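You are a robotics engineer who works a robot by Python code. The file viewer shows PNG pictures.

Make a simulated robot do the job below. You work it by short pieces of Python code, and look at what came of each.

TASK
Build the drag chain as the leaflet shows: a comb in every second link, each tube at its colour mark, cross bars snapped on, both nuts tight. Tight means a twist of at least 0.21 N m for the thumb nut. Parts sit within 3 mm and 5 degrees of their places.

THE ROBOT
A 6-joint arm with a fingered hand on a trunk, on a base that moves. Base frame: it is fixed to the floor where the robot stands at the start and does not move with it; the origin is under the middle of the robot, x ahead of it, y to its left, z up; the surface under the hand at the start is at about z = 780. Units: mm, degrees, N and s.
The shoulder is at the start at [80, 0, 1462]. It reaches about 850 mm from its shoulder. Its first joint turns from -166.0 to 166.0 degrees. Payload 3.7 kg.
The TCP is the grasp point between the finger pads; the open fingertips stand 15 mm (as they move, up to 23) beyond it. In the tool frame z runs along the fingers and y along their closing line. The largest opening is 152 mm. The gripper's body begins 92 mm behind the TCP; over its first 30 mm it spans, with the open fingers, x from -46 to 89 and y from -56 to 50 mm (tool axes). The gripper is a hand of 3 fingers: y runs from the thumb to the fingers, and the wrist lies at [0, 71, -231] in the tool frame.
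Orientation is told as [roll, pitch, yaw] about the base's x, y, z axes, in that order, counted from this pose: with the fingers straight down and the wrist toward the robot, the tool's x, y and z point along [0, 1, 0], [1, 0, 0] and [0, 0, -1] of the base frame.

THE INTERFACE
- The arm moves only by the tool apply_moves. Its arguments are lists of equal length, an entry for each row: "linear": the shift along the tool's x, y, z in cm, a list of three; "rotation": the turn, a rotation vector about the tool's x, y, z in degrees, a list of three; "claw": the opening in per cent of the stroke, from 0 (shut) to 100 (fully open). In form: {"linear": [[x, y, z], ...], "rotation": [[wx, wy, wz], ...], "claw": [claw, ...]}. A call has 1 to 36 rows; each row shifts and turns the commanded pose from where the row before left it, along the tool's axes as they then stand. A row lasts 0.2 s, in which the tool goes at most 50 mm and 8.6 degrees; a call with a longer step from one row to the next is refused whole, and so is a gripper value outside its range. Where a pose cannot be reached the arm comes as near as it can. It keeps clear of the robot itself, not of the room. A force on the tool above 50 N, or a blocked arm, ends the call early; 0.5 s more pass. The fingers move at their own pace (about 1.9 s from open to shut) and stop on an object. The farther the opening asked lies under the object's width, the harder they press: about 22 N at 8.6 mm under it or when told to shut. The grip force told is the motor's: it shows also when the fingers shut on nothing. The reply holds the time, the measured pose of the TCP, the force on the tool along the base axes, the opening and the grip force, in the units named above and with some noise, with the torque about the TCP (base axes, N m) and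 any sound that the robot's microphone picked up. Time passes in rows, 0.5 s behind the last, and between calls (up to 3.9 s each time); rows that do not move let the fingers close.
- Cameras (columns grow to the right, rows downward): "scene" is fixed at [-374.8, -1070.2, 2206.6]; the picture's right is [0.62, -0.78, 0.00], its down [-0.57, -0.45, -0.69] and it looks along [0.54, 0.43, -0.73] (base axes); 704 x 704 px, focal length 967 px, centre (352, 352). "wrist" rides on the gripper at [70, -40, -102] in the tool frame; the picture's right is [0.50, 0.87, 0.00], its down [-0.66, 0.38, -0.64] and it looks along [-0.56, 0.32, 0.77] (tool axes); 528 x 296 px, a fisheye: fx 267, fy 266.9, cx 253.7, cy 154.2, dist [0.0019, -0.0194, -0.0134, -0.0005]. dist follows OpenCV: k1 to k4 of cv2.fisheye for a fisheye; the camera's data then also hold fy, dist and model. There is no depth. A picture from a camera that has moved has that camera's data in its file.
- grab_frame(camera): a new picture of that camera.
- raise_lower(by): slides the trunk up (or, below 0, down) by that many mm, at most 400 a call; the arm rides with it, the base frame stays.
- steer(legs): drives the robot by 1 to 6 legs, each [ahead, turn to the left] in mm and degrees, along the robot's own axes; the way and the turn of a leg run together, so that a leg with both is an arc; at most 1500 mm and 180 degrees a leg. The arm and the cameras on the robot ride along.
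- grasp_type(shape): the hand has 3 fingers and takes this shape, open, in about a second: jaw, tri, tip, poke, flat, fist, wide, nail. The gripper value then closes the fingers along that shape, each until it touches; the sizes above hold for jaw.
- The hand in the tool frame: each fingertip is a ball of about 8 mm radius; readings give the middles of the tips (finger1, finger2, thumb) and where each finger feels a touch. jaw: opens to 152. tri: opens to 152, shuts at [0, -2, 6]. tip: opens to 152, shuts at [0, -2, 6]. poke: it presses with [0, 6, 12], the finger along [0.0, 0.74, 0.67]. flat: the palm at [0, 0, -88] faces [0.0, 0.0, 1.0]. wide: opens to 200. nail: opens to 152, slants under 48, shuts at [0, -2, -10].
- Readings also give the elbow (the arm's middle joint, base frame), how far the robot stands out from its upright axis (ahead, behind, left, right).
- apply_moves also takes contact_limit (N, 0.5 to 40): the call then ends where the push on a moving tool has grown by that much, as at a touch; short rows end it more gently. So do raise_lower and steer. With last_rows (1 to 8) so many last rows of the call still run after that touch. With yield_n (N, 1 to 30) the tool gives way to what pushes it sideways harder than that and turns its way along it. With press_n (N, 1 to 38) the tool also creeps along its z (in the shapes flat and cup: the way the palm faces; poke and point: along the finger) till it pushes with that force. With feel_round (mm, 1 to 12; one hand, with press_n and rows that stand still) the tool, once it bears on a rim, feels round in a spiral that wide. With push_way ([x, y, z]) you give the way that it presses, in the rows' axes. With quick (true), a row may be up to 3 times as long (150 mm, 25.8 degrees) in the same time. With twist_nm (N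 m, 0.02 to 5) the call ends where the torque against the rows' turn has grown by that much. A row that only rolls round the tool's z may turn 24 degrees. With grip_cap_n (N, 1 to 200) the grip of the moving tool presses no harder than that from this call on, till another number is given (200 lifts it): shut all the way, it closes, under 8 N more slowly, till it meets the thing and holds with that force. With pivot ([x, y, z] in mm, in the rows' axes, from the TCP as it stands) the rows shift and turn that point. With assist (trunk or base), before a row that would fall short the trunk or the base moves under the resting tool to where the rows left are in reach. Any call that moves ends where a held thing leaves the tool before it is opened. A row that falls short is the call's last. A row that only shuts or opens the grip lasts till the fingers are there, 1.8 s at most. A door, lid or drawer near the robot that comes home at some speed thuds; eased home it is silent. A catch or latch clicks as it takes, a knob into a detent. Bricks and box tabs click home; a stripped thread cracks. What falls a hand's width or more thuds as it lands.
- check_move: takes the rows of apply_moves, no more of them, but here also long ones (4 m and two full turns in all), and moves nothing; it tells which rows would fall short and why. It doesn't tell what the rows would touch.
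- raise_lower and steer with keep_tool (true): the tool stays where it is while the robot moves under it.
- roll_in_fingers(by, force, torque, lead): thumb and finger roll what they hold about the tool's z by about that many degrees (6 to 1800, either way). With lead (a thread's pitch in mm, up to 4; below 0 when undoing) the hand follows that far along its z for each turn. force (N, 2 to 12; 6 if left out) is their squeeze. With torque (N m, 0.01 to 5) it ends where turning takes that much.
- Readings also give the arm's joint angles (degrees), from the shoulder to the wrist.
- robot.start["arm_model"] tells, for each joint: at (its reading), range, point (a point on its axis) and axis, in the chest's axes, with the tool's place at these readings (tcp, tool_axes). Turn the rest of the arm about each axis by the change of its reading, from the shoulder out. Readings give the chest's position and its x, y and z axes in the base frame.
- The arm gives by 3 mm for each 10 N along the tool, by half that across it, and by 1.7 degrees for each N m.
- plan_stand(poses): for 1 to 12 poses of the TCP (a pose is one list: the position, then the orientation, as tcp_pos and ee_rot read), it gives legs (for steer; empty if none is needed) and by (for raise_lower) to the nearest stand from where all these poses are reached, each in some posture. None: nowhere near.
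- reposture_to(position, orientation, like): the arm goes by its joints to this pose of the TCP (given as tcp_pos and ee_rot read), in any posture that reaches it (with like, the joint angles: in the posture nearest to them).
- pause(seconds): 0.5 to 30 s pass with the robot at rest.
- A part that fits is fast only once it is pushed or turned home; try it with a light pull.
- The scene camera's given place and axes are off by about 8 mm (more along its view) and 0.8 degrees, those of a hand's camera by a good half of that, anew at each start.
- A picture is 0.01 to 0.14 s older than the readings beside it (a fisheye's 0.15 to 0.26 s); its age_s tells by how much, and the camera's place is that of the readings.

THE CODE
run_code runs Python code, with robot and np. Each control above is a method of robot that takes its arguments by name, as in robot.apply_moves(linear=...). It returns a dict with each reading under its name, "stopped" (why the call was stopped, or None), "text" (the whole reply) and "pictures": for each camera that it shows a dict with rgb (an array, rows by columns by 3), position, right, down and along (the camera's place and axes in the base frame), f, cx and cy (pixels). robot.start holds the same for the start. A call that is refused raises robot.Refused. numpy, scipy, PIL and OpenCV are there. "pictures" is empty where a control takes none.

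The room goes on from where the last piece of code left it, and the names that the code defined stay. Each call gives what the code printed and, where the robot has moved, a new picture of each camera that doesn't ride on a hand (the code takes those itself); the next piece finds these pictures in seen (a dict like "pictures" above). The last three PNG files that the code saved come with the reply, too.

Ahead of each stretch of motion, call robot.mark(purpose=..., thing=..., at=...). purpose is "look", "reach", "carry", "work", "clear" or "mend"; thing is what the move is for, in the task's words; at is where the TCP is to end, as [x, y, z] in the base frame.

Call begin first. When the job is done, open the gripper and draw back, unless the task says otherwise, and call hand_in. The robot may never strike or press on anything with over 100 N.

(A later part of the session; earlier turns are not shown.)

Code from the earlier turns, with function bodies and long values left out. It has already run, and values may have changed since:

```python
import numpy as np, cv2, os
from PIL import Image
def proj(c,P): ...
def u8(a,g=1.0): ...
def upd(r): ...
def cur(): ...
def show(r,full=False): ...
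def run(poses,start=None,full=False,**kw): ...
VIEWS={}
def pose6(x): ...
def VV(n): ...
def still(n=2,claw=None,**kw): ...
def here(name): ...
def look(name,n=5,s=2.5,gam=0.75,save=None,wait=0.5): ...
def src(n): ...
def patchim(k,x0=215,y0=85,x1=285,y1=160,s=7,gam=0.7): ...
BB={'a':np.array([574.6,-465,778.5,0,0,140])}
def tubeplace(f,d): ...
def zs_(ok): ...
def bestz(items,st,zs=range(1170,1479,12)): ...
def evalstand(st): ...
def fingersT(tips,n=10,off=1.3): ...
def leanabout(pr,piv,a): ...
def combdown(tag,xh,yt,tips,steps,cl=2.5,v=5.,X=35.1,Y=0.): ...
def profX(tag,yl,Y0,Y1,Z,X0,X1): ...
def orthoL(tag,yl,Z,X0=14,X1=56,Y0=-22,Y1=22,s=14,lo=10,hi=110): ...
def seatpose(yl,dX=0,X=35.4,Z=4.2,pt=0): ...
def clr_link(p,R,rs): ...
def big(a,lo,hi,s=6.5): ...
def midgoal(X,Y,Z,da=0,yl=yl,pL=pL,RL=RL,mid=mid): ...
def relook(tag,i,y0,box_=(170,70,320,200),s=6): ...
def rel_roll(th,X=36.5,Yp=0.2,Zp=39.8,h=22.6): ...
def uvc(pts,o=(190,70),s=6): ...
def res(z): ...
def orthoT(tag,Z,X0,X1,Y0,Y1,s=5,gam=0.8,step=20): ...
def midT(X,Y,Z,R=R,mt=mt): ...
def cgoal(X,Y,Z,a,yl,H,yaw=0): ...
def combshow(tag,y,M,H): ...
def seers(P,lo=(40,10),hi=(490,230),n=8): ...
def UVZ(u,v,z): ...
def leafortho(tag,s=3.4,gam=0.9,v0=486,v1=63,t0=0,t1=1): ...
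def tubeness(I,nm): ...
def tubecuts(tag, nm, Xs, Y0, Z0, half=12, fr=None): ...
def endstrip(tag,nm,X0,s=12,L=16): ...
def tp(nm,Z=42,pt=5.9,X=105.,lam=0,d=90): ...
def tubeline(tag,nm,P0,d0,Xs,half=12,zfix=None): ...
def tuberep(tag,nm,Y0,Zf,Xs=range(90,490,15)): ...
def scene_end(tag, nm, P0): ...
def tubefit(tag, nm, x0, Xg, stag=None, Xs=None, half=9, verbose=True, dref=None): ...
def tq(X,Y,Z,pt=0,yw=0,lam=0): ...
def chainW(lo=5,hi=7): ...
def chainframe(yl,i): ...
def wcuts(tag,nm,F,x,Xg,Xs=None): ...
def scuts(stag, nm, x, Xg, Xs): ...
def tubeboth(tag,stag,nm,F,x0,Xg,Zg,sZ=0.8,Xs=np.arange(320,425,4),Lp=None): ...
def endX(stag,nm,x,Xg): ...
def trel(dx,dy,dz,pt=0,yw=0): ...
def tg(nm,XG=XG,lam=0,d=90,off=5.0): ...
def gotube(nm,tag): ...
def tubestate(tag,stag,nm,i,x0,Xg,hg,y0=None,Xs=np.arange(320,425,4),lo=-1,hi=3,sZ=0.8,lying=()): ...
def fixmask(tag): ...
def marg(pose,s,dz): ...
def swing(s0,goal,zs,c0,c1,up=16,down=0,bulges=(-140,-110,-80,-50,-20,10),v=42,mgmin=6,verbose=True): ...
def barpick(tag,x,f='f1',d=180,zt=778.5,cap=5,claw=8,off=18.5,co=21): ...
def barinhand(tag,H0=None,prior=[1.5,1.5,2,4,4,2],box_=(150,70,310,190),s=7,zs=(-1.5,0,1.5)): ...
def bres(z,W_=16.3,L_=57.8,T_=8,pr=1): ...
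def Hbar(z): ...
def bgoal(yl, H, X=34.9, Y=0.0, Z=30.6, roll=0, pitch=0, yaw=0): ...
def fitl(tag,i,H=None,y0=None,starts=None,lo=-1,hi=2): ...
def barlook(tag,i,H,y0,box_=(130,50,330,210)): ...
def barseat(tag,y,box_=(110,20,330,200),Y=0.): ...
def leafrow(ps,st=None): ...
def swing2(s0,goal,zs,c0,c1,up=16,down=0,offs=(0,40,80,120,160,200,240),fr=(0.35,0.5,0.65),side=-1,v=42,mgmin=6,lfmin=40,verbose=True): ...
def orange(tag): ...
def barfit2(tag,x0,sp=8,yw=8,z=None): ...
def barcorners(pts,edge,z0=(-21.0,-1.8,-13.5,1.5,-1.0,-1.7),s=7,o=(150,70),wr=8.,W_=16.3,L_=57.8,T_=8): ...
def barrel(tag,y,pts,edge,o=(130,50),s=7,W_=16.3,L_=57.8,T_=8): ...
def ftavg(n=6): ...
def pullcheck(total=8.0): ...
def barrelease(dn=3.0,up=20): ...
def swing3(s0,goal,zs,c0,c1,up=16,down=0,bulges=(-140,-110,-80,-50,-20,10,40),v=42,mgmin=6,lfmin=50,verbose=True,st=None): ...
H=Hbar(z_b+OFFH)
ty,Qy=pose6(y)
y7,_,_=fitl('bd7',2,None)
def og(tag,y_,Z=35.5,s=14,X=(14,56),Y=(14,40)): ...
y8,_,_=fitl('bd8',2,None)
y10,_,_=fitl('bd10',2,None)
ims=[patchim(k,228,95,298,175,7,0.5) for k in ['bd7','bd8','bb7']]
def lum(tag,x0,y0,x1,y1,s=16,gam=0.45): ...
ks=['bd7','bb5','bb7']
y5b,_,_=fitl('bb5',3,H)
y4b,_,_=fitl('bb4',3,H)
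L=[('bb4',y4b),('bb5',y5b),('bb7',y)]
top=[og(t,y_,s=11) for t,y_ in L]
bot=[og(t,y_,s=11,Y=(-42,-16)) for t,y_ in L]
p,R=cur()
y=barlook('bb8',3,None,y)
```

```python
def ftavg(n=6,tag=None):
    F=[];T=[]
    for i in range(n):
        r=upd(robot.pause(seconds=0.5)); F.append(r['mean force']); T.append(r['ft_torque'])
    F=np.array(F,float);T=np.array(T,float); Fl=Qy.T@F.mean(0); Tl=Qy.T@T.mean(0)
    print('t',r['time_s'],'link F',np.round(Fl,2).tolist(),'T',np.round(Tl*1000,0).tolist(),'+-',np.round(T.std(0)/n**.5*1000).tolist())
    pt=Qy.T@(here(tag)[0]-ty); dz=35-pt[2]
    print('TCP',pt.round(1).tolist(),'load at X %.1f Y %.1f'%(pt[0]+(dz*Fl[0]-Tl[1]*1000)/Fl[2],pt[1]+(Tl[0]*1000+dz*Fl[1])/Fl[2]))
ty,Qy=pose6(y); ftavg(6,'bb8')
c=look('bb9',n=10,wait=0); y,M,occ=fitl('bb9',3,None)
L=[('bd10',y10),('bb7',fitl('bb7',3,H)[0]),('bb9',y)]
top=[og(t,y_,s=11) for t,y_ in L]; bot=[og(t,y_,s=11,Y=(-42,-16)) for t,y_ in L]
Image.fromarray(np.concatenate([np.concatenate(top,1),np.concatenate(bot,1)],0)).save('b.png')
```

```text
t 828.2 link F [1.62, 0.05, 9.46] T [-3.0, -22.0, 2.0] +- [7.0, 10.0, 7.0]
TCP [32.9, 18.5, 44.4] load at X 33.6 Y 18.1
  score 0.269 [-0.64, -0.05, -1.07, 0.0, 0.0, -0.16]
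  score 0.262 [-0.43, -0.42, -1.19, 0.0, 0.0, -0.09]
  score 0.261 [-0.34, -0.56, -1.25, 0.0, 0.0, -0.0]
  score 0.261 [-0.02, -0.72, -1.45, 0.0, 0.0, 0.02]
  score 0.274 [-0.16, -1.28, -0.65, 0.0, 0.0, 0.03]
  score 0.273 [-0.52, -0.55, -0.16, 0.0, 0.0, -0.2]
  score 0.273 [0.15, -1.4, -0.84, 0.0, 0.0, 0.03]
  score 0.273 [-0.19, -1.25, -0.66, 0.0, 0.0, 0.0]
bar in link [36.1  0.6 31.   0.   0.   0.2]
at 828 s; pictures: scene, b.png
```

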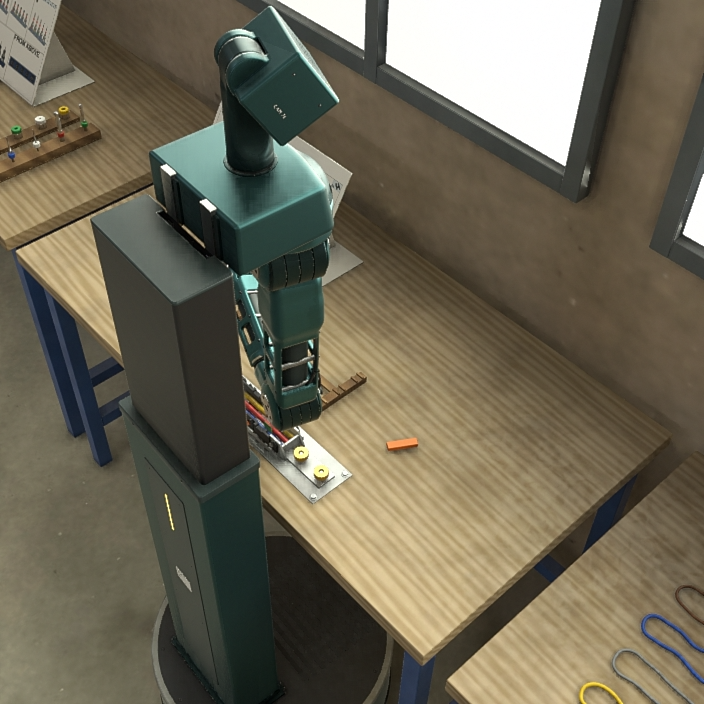

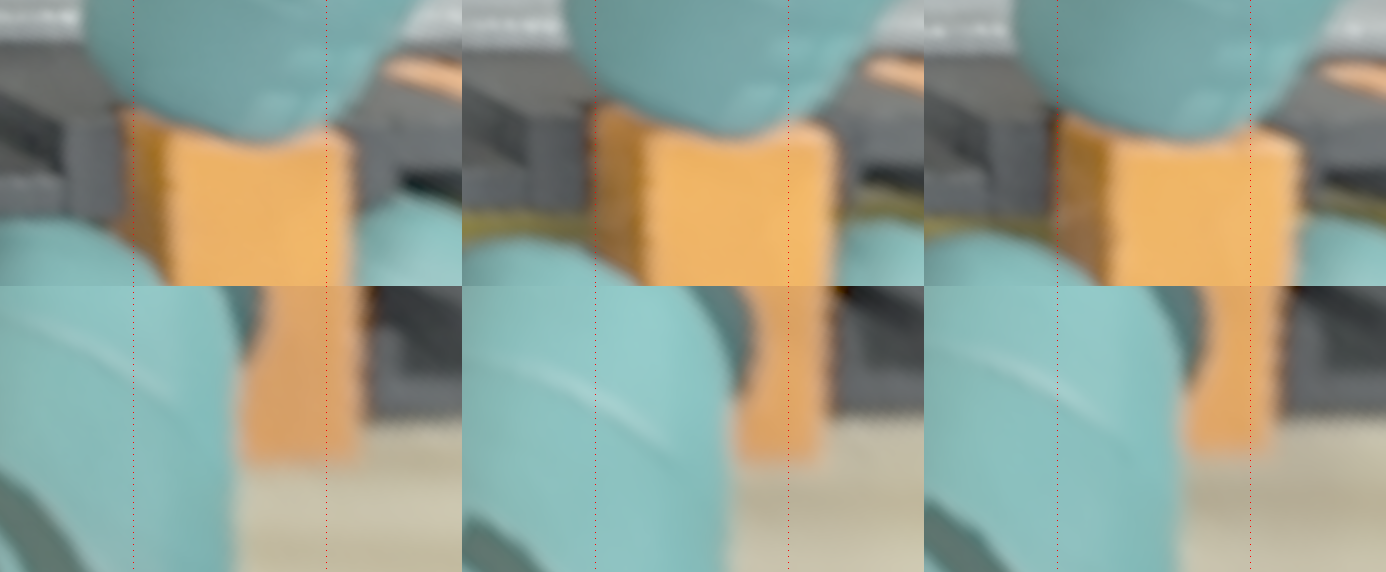

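```python
ty,Qy=pose6(y); print('cam in link',(Qy.T@(VV('bb9')['position']-ty)).round(1))
def og2(tag,y_,Z=35.5,s=10,X=(14,56),Y=(14,40),lines=(),gam=0.5):
    ty,Qy=pose6(y_); xs=np.arange(X[0],X[1],1/s); ys=np.arange(Y[1],Y[0],-1/s)
    P=ty+np.stack(np.broadcast_arrays(xs[None,:],ys[:,None],Z),-1)@Qy.T; uv=proj(VV(tag),P).astype(np.float32)
    im=u8(cv2.remap(VIEWS[tag]['rgb'].astype(np.float32),uv[...,0],uv[...,1],cv2.INTER_CUBIC),gam).copy()
    for x_ in lines: im[::6,int((x_-X[0])*s)]=(255,0,0)
    return im
im=og2('bb9',y,X=(-70,70),Y=(-40,40),s=10,lines=(26.1-69.7,43.7-69.7,26.1,43.7))
Image.fromarray(im).save('a.png')
Image.fromarray(cv2.resize(u8(VIEWS['bb9']['rgb'].astype(np.float32),0.6),None,fx=2.8,fy=2.8,interpolation=cv2.INTER_CUBIC)).save('b.png')
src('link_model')
```

```text
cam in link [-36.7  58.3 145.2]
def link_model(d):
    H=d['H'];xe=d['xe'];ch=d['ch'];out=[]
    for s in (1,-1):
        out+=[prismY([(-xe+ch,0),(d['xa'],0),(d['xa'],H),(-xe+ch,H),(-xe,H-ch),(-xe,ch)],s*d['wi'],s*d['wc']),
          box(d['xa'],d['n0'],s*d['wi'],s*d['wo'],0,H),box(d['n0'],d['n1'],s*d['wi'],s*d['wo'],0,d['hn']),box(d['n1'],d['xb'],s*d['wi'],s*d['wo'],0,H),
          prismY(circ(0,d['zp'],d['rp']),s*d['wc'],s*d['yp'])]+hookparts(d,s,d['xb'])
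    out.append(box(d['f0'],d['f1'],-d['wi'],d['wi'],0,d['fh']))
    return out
at 828 s; pictures: a.png, b.png
```

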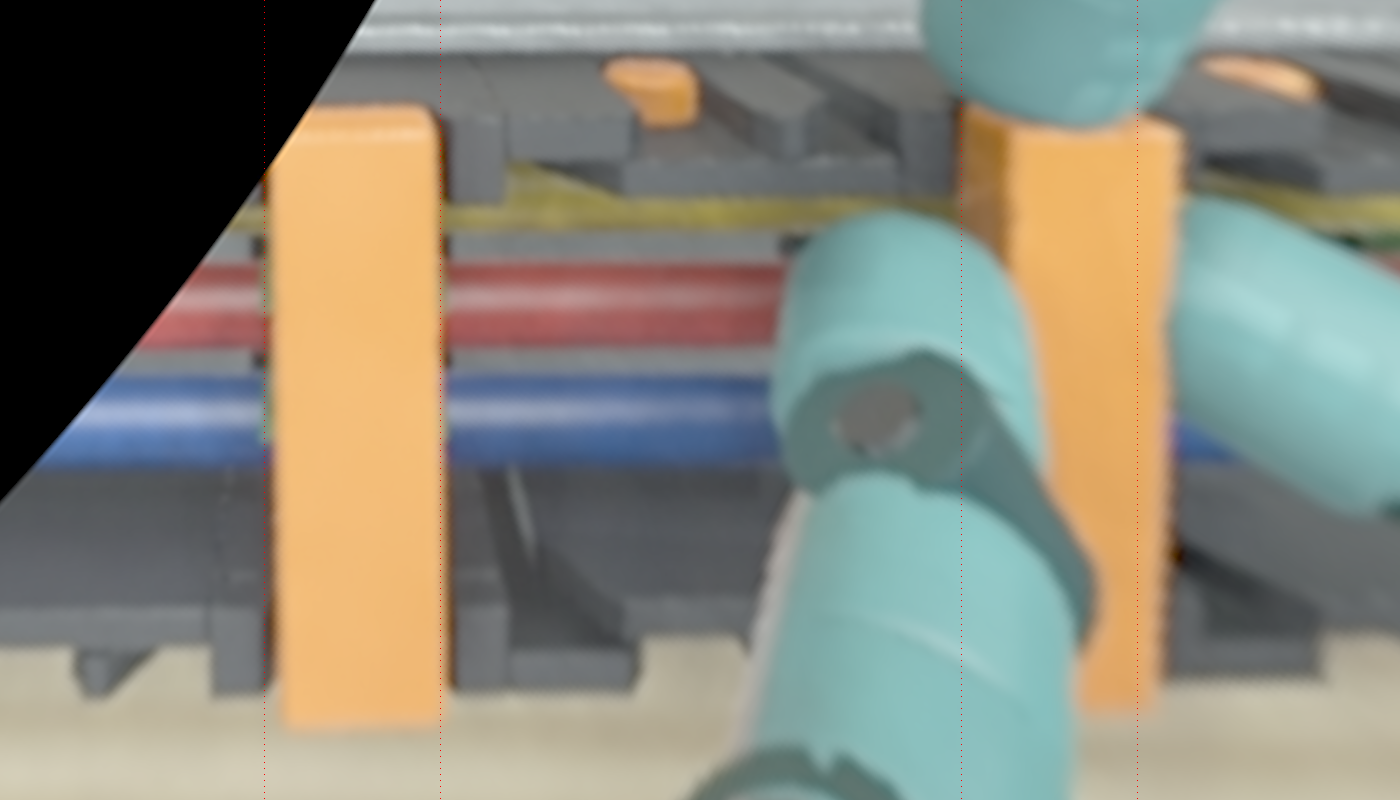

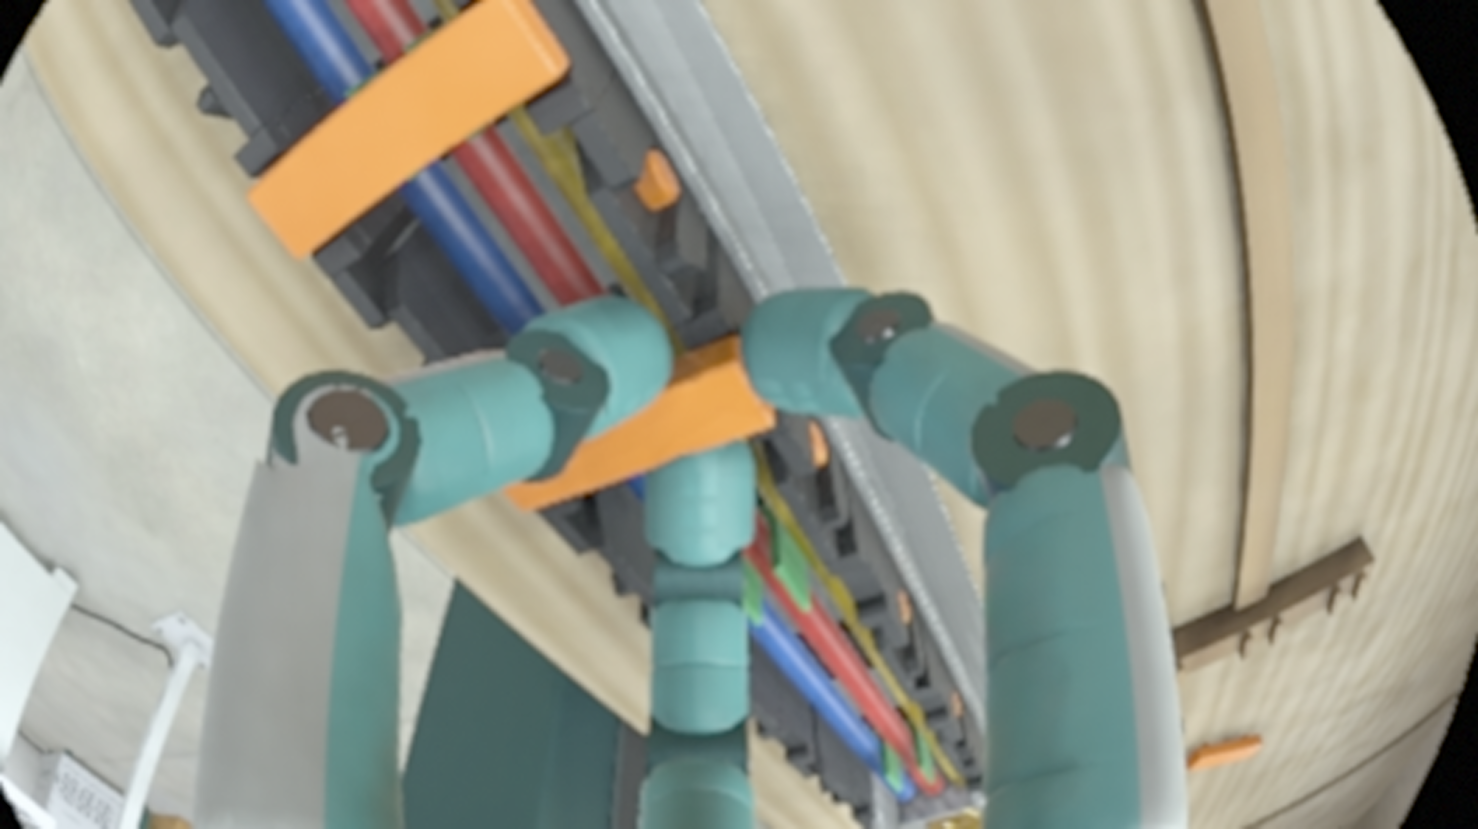

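```python
s0=here('bb9'); p,R=s0; ty,Qy=pose6(y)
robot.mark(purpose='mend',thing='cross bar',at=(p+Qy@[0.5,-1.5,-1]).round(1).tolist())
ds=[(0,0,2.2),(0,0,4.4),(0.1,-0.2,6.2),(0.3,-0.9,6.8),(0.5,-1.6,6.8)]
ps=[(p+Qy@np.array(d),R,8) for d in ds]
r=run(ps,start=s0)
y=barlook('bb10',3,None,y)
im=og2('bb10',y,X=(-70,70),Y=(-40,40),s=10,lines=(26.1-69.7,43.7-69.7,26.1,43.7)); Image.fromarray(im).save('a.png')
```

```text
STOP: None time_s 829.7 | tcp_pos [494.1, -51.6, 828.7] | ee_rot [0.3, 0.7, -67.1] | force [-0.2, -0.3, 0.3] | ft_torque [0.03, 0.0, -0.02] | opening 20.0 | grasp_force 7.8 | fingertips [[16.0, 8.8, 4.5], [-14.1, 7.6, 5.4], [-0.1, -14.6, 4.6]] | joint angles [-75.4, -4.5, 0.0, 121.0, 29.6, -87.6, 136.8] | chest position [328.8, -333.1, 1314.8]
   > touch: [[10.0, 6.4, 5.3], [-10.8, 2.6, 5.2], [-2.8, -9.7, 5.0]]
   > joints allow a turn about the tool's z of: [30.0, -40.0]
  score 0.278 [-0.3, -0.64, 0.62, 0.0, 0.0, 0.25]
  score 0.277 [-0.41, -0.63, 0.69, 0.0, 0.0, 0.27]
  score 0.277 [-0.32, -0.67, 0.62, 0.0, 0.0, 0.26]
  score 0.276 [-0.31, -0.64, 0.61, 0.0, 0.0, 0.26]
tips [[32.3, 35.4, 42.1], [47.3, 9.3, 41.0], [21.1, 9.3, 42.2]] F [0.08, 0.32, -0.01] T [-0.01, -0.01, 0.01] grip 8.1 [[9.8, 5.8, 5.0], [-11.3, 2.9, 5.6], [-2.8, -10.3, 5.3]]
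at 830 s; pictures: scene, b.png, a.png
```

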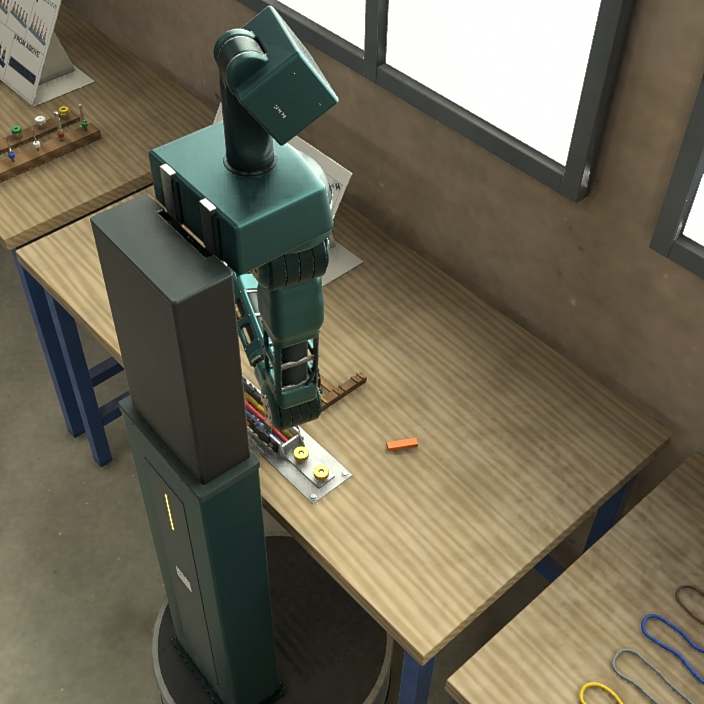

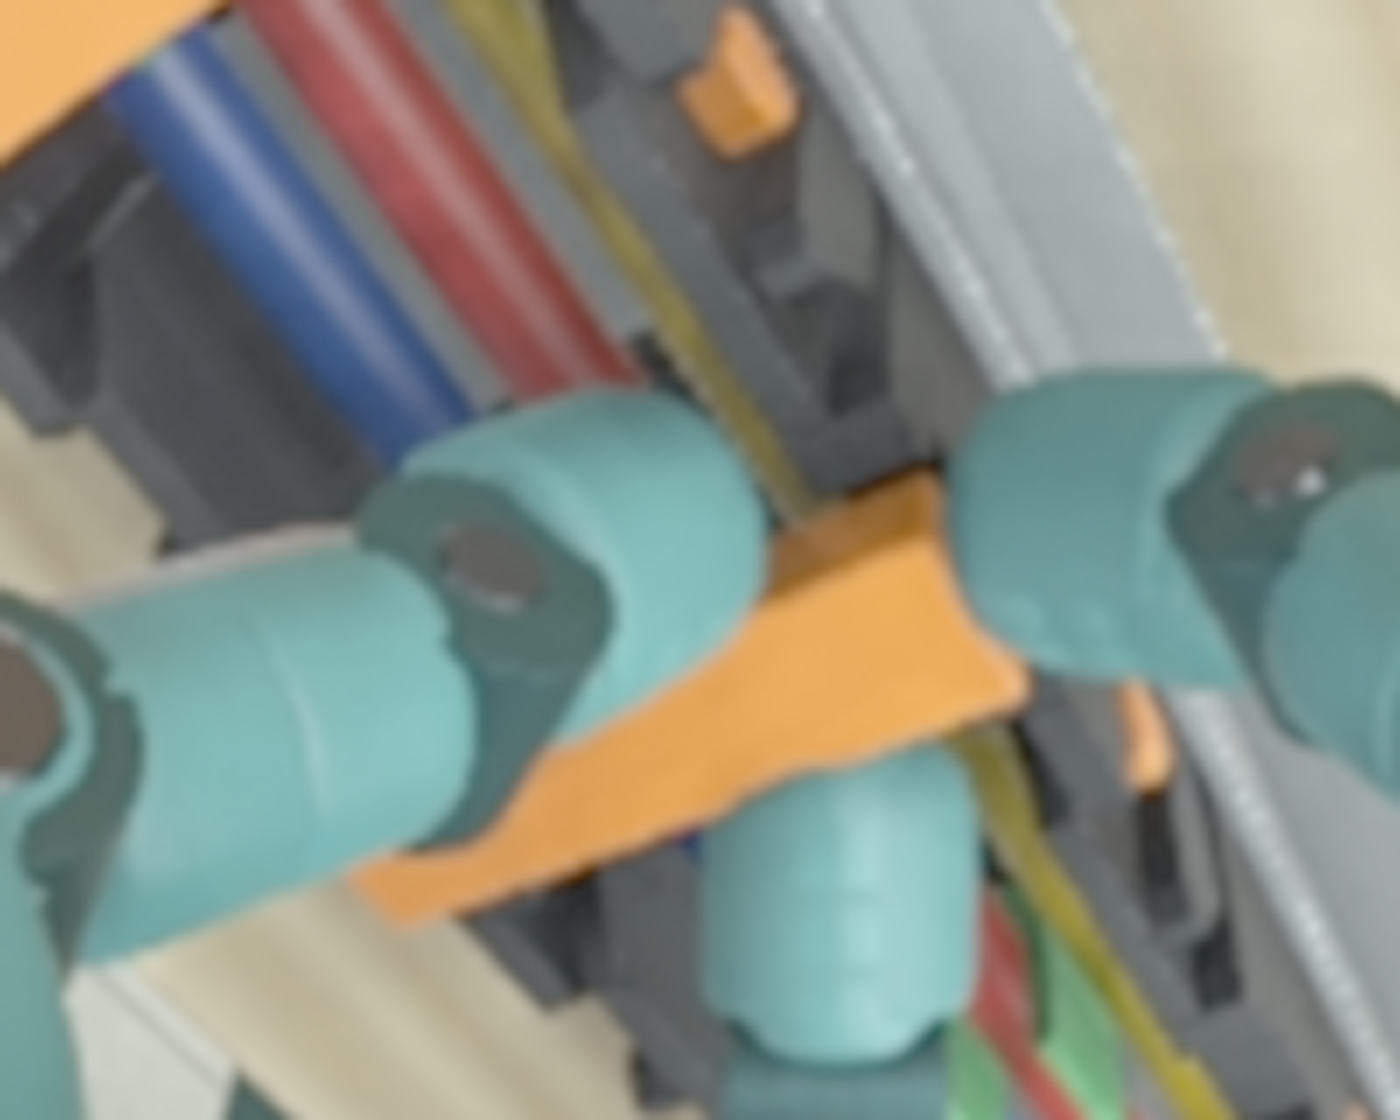

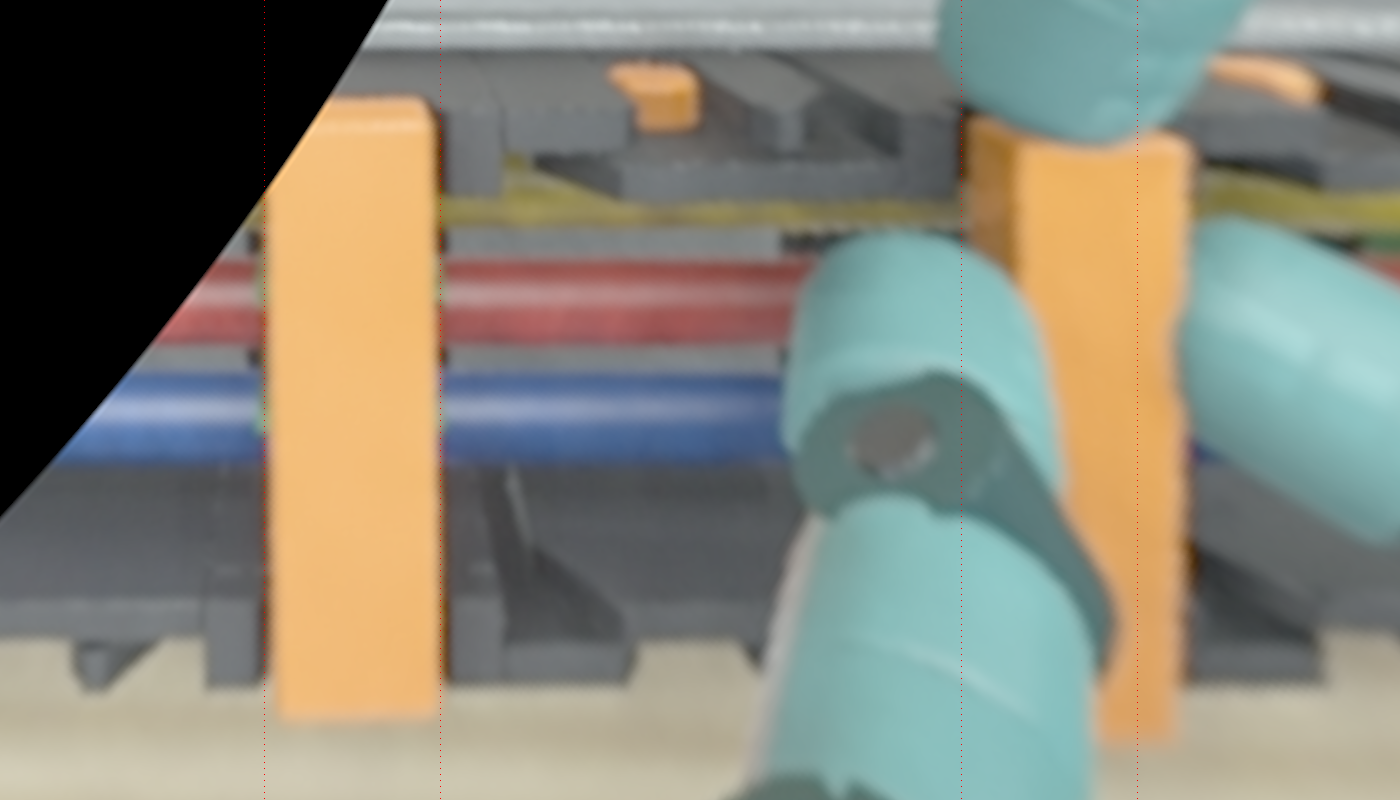

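```python
s0=here('bb10'); p,R=s0; ty,Qy=pose6(y)
ps=[(p+[0,0,-dz],R,8) for dz in (0.8,1.8,2.8,3.8,4.8,5.8,6.8)]
r=run(ps,start=s0,contact_limit=3)
y=barlook('bb11',3,None,y)
im=og2('bb11',y,X=(-70,70),Y=(-40,40),s=10,lines=(26.1-69.7,43.7-69.7,26.1,43.7)); Image.fromarray(im).save('a.png')
```

```text
STOP: stopped in row 7: the force on the tool changed by as much as was asked; the commanded pose now lies on the row's line, as far along as the tool got time_s 832.0 | tcp_pos [493.9, -50.5, 825.5] | ee_rot [0.3, 0.7, -67.1] | force [0.5, 0.1, 0.8] | ft_torque [0.0, 0.02, -0.01] | opening 19.7 | grasp_force 7.6 | fingertips [[16.0, 8.8, 4.5], [-14.1, 7.6, 5.4], [-0.1, -14.6, 4.6]] | joint angles [-75.3, -4.7, 0.0, 120.4, 29.7, -86.9, 136.3] | chest position [328.7, -333.3, 1314.8]
   > touch: [[10.0, 6.2, 5.1], [-11.2, 3.2, 4.9], [-2.5, -9.8, 5.4]]
   > joints allow a turn about the tool's z of: [30.0, -50.0]
   > heard: snap
   > stopped in row 7: the force on the tool changed by as much as was asked; the commanded pose now lies on the row's line, as far along as the tool got
  score 0.286 [2.02, -0.73, 0.98, 0.0, 0.0, 0.01]
  score 0.273 [2.07, -0.78, 0.95, 0.0, 0.0, 0.02]
  score 0.273 [2.02, -0.72, 1.2, 0.0, 0.0, 0.02]
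  score 0.272 [1.92, -0.64, 1.12, 0.0, 0.0, 0.01]
tips [[32.1, 35.8, 38.5], [47.2, 9.7, 37.5], [21.0, 9.7, 38.6]] F [0.56, -0.37, 0.68] T [0.01, 0.02, -0.01] grip 8.1 [[10.2, 5.6, 5.6], [-10.7, 3.2, 4.9], [-2.8, -10.1, 5.1]]
at 833 s; pictures: scene, b.png, a.png
```

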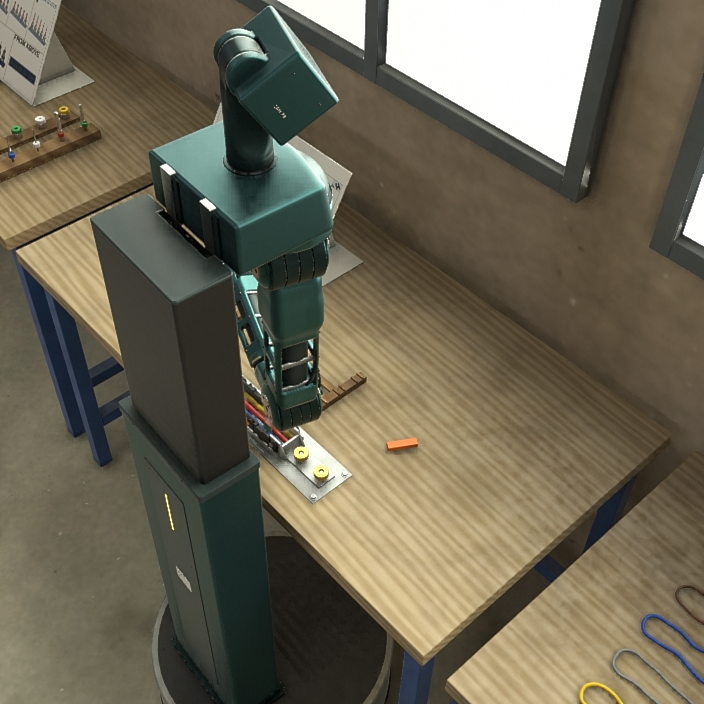

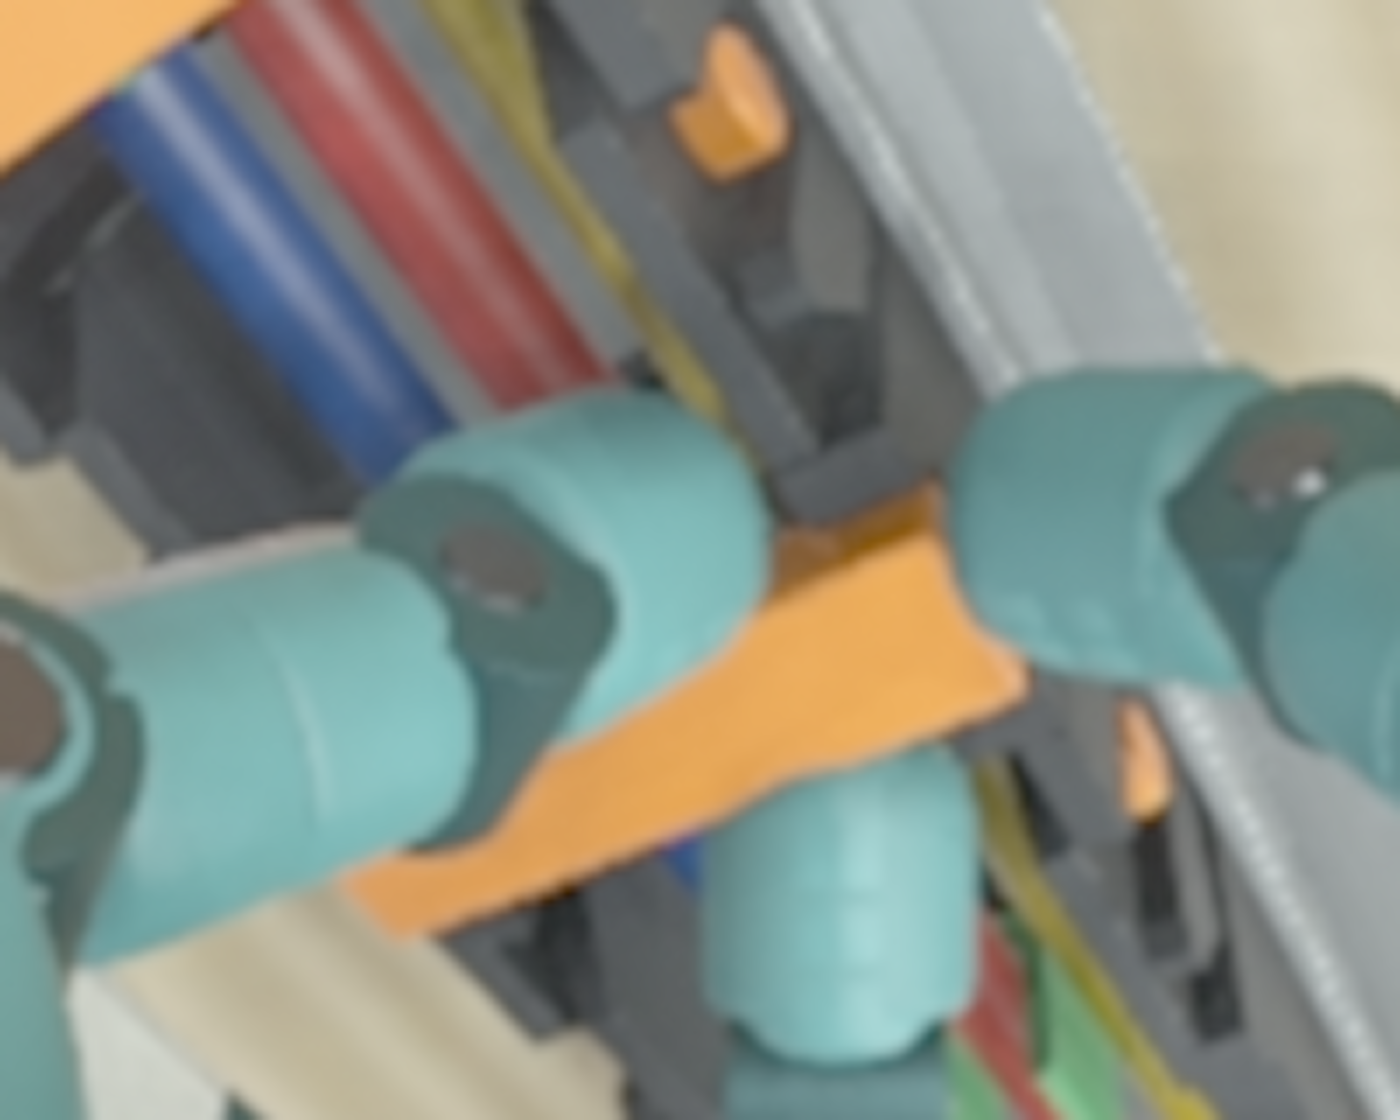

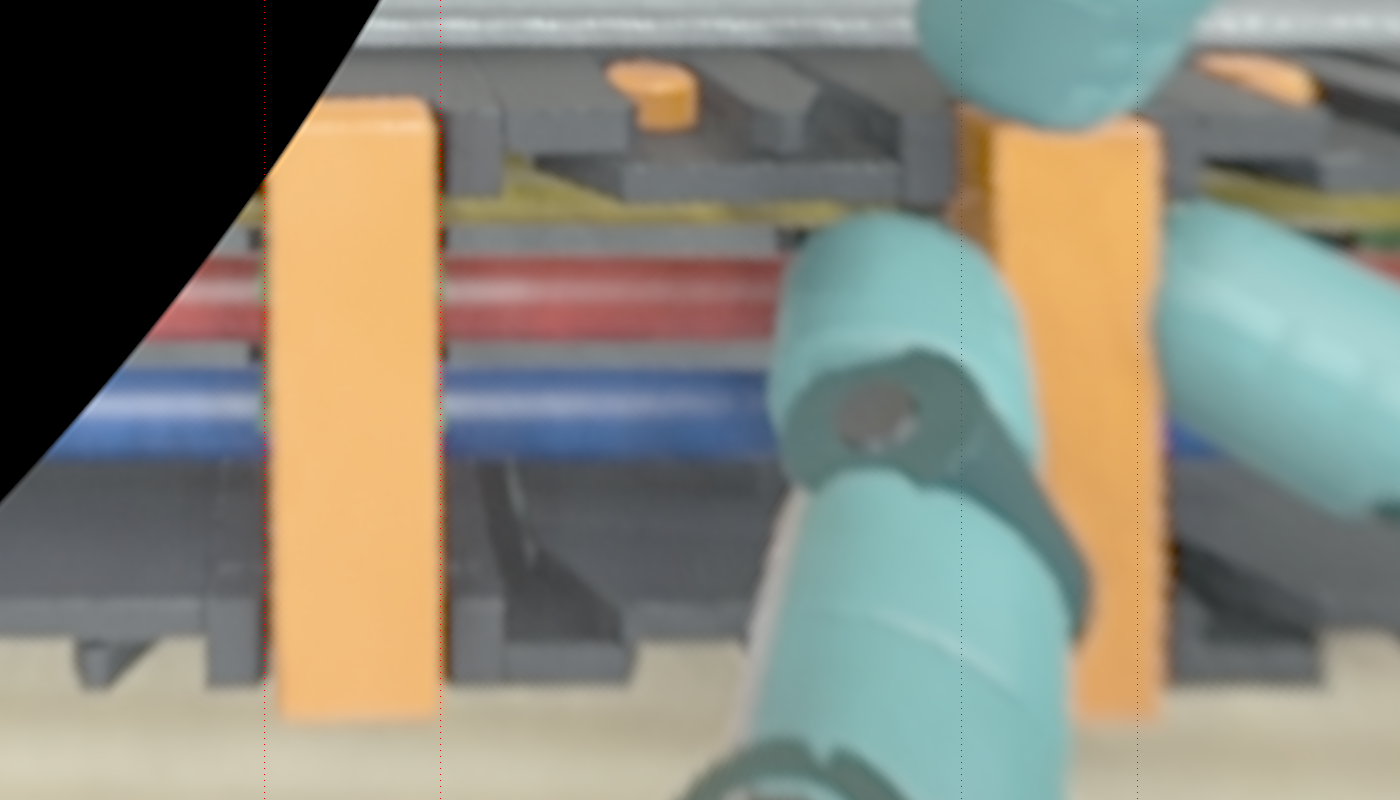

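```python
p,R=cur()
robot.mark(purpose='work',thing='cross bar',at=(p+[0,0,1.5]).round(1).tolist())
v=(R.T@np.array([0,0,1.0])/10)
r=show(robot.apply_moves(linear=[(v*1.0).tolist(),(v*0.9).tolist()]+[[0,0,0]]*3,rotation=[[0,0,0]]*5,claw=[8]*5))
y=barlook('bb12',3,None,y)
im=og2('bb12',y,X=(-70,70),Y=(-40,40),s=10,lines=(26.1-69.7,43.7-69.7,26.1,43.7)); Image.fromarray(im).save('a.png')
```

```text
STOP: None time_s 834.1 | tcp_pos [495.3, -51.2, 825.5] | ee_rot [0.3, 0.7, -67.1] | force [-0.1, -0.3, -0.4] | ft_torque [-0.02, 0.04, -0.03] | opening 20.0 | grasp_force 8.3 | fingertips [[16.0, 8.8, 4.5], [-14.1, 7.6, 5.4], [-0.1, -14.6, 4.6]] | joint angles [-75.2, -4.8, 0.0, 120.8, 29.8, -87.2, 136.3] | chest position [328.7, -333.1, 1314.8]
   > mean force: [-0.2, 0.04, -0.83]
   > touch: [[10.2, 5.2, 5.2], [-11.8, 3.2, 4.6], [-2.2, -9.9, 5.1]]
   > joints allow a turn about the tool's z of: [30.0, -40.0]
  score 0.284 [-0.78, -0.36, -0.51, 0.0, 0.0, 0.03]
  score 0.283 [-0.74, -0.37, -0.52, 0.0, 0.0, 0.03]
  score 0.282 [-0.86, -0.33, -0.33, 0.0, 0.0, 0.02]
  score 0.282 [-0.1, -0.57, -0.85, 0.0, 0.0, 0.05]
tips [[33.0, 36.2, 39.4], [48.0, 10.1, 38.3], [21.8, 10.1, 39.5]] F [-0.04, 0.14, -0.97] T [0.02, -0.01, -0.01] grip 7.6 [[9.8, 4.8, 4.8], [-10.9, 3.5, 5.3], [-3.2, -9.6, 4.8]]
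at 835 s; pictures: scene, b.png, a.png
```

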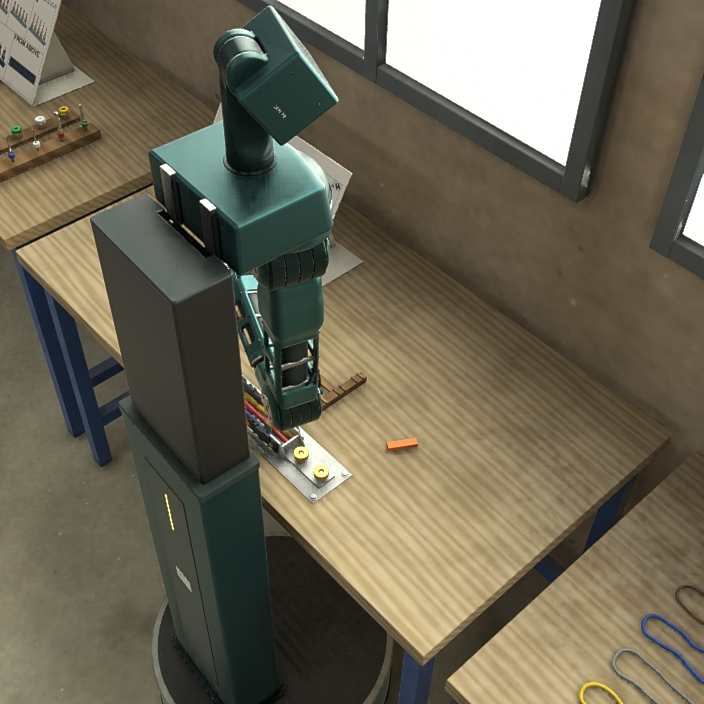

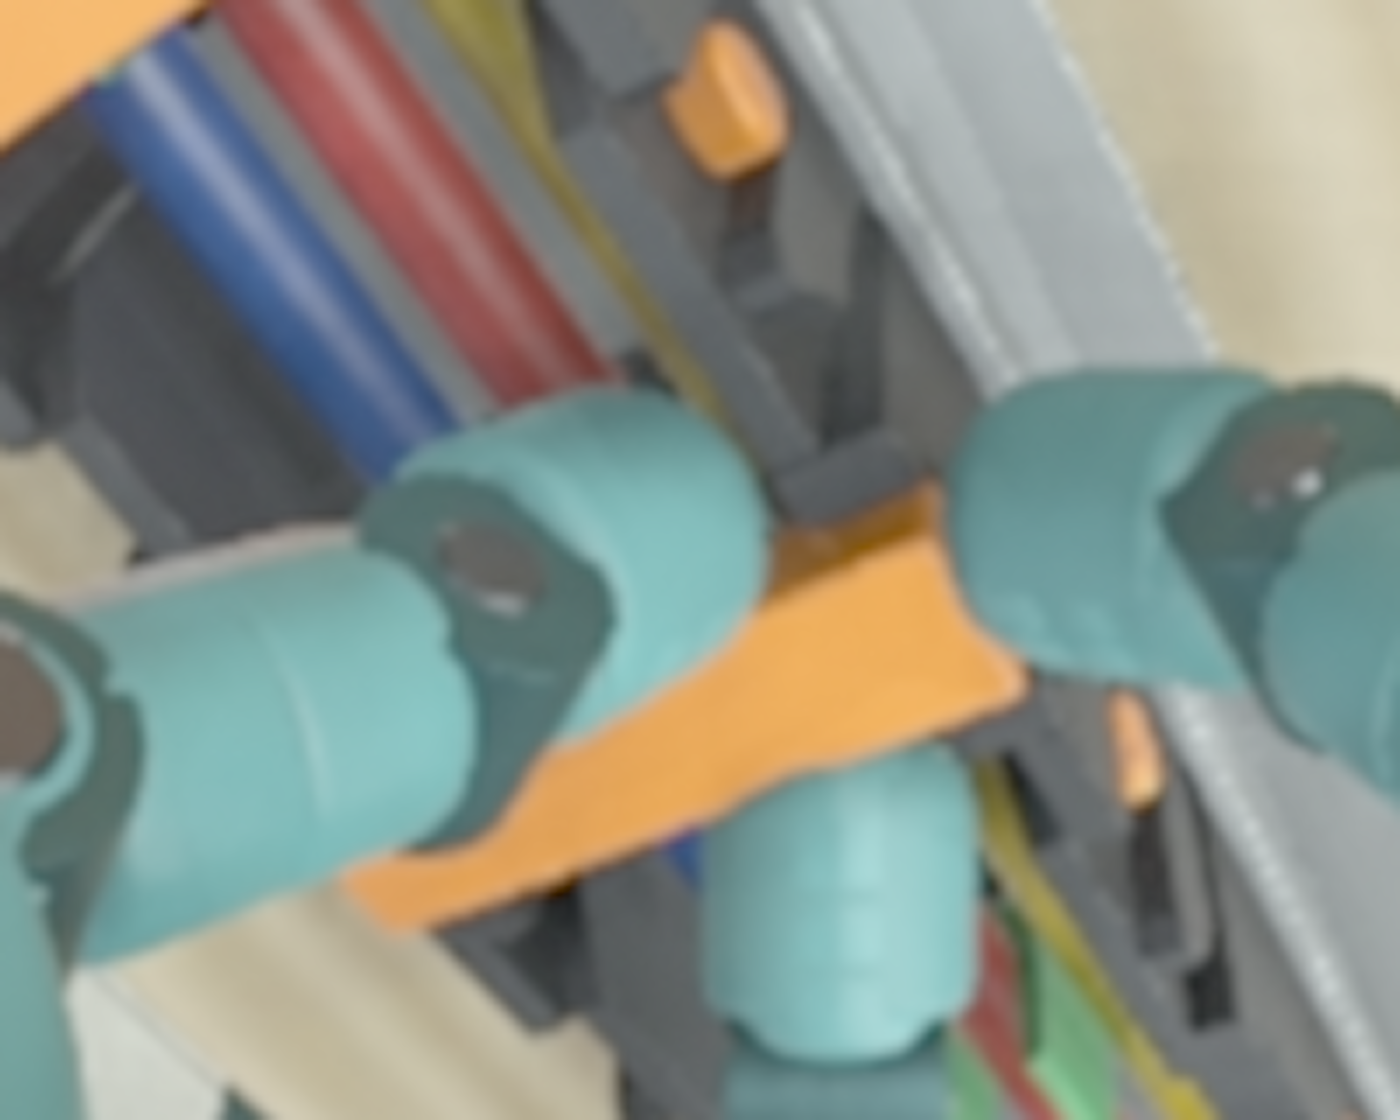

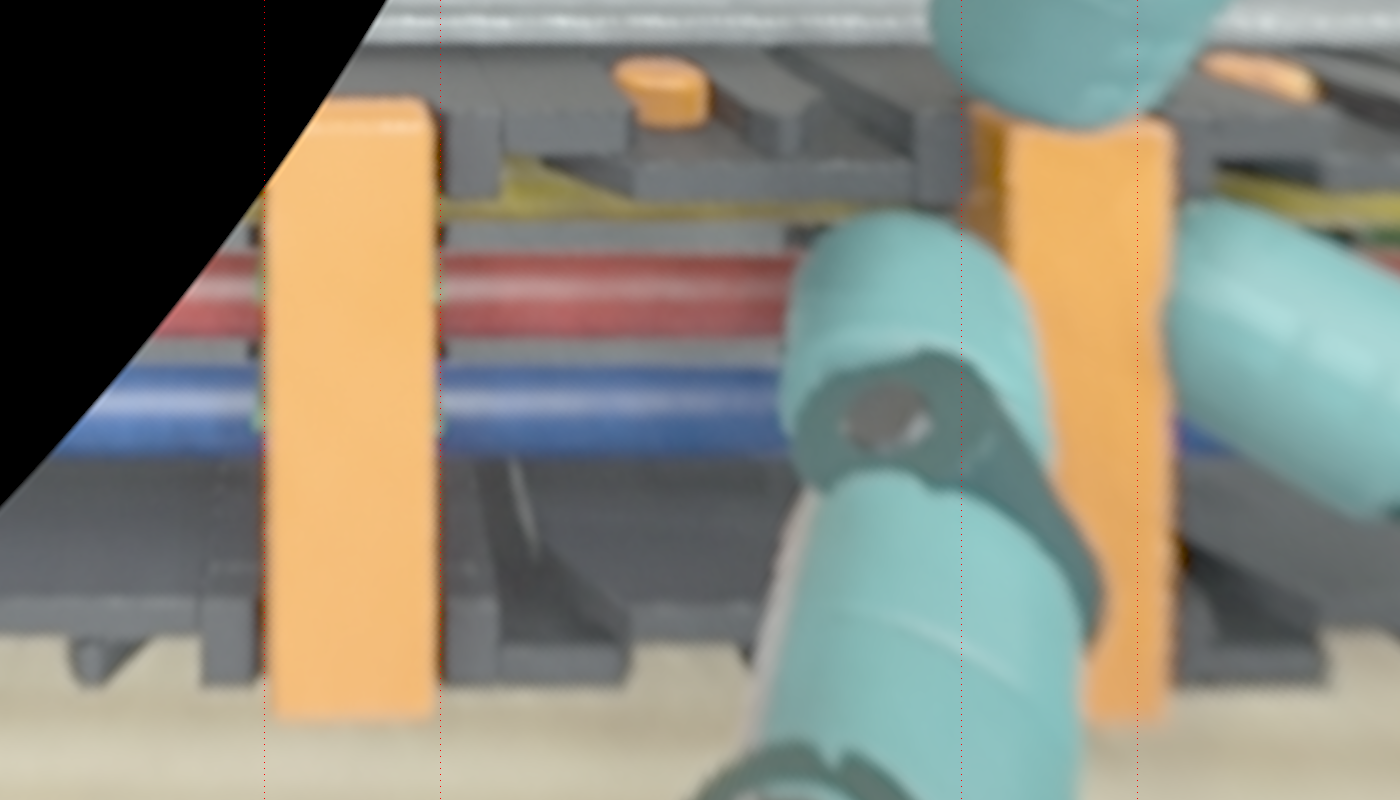

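```python
r=barrelease(2.0)
y=barlook('bb_done',3,None,y,box_=(110,20,330,200))
xb,xf=barseat('bb_done',y)
im=og2('bb_done',y,X=(-70,70),Y=(-40,40),s=10,lines=(26.1-69.7,43.7-69.7,26.1,43.7)); Image.fromarray(im).save('b.png')
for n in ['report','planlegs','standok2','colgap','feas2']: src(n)
print(BB)
```

```text
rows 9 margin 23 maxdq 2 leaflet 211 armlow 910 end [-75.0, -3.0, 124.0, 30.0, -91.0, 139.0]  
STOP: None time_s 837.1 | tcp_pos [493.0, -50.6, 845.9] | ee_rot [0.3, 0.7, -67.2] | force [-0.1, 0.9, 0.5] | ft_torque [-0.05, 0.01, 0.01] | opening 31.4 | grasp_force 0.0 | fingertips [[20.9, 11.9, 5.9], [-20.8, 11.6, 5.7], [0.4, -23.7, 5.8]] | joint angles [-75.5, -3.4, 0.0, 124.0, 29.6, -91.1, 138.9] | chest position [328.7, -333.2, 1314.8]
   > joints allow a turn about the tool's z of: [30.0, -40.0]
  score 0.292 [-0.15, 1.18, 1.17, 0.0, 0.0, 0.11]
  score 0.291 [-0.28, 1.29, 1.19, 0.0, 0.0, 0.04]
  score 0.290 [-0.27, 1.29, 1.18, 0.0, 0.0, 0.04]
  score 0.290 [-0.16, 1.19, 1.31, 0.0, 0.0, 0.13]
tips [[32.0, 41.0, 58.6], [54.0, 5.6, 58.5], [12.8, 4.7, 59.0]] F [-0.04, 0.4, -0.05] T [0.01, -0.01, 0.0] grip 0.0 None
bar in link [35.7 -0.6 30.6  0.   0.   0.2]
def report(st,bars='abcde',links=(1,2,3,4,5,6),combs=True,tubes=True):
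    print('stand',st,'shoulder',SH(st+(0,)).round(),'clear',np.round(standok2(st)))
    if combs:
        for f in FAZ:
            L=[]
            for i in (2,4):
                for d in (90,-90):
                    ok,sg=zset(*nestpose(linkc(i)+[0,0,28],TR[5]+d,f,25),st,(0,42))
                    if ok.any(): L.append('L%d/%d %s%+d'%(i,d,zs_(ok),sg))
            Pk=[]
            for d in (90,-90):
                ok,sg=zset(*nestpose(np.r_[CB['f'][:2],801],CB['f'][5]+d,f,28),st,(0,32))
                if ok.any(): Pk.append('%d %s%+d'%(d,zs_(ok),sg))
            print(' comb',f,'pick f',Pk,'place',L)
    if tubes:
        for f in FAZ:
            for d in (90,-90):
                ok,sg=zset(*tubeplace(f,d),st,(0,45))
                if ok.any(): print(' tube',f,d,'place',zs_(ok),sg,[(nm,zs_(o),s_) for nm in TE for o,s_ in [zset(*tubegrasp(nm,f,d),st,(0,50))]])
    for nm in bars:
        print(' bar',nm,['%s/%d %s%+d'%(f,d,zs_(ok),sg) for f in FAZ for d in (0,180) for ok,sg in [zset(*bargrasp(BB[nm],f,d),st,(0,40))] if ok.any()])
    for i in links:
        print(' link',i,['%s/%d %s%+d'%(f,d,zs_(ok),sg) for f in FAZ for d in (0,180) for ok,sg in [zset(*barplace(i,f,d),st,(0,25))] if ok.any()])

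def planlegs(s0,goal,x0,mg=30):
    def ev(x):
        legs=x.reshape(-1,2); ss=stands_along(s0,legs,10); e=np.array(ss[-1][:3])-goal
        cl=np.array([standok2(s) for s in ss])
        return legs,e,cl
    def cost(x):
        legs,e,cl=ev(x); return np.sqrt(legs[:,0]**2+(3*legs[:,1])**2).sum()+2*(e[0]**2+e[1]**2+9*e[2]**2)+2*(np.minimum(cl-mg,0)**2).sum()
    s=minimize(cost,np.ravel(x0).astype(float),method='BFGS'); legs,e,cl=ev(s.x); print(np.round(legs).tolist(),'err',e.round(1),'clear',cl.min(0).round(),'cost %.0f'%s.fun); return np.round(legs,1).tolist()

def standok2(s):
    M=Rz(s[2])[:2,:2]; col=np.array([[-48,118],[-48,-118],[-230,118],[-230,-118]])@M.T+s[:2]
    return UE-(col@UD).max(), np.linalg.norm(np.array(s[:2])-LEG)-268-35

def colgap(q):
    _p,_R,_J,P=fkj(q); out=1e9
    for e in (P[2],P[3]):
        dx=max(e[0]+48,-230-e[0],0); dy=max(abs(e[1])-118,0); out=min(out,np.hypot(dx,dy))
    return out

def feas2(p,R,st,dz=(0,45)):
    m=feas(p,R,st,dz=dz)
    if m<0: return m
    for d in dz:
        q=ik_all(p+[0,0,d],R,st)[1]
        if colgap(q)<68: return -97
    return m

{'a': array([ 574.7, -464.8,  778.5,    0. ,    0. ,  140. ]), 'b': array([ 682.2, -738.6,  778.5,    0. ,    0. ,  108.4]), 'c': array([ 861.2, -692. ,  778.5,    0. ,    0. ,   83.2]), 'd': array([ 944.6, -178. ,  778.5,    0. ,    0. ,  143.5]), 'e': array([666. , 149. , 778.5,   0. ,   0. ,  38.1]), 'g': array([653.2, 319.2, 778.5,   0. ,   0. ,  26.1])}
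at 838 s; pictures: scene, a.png, b.png
```

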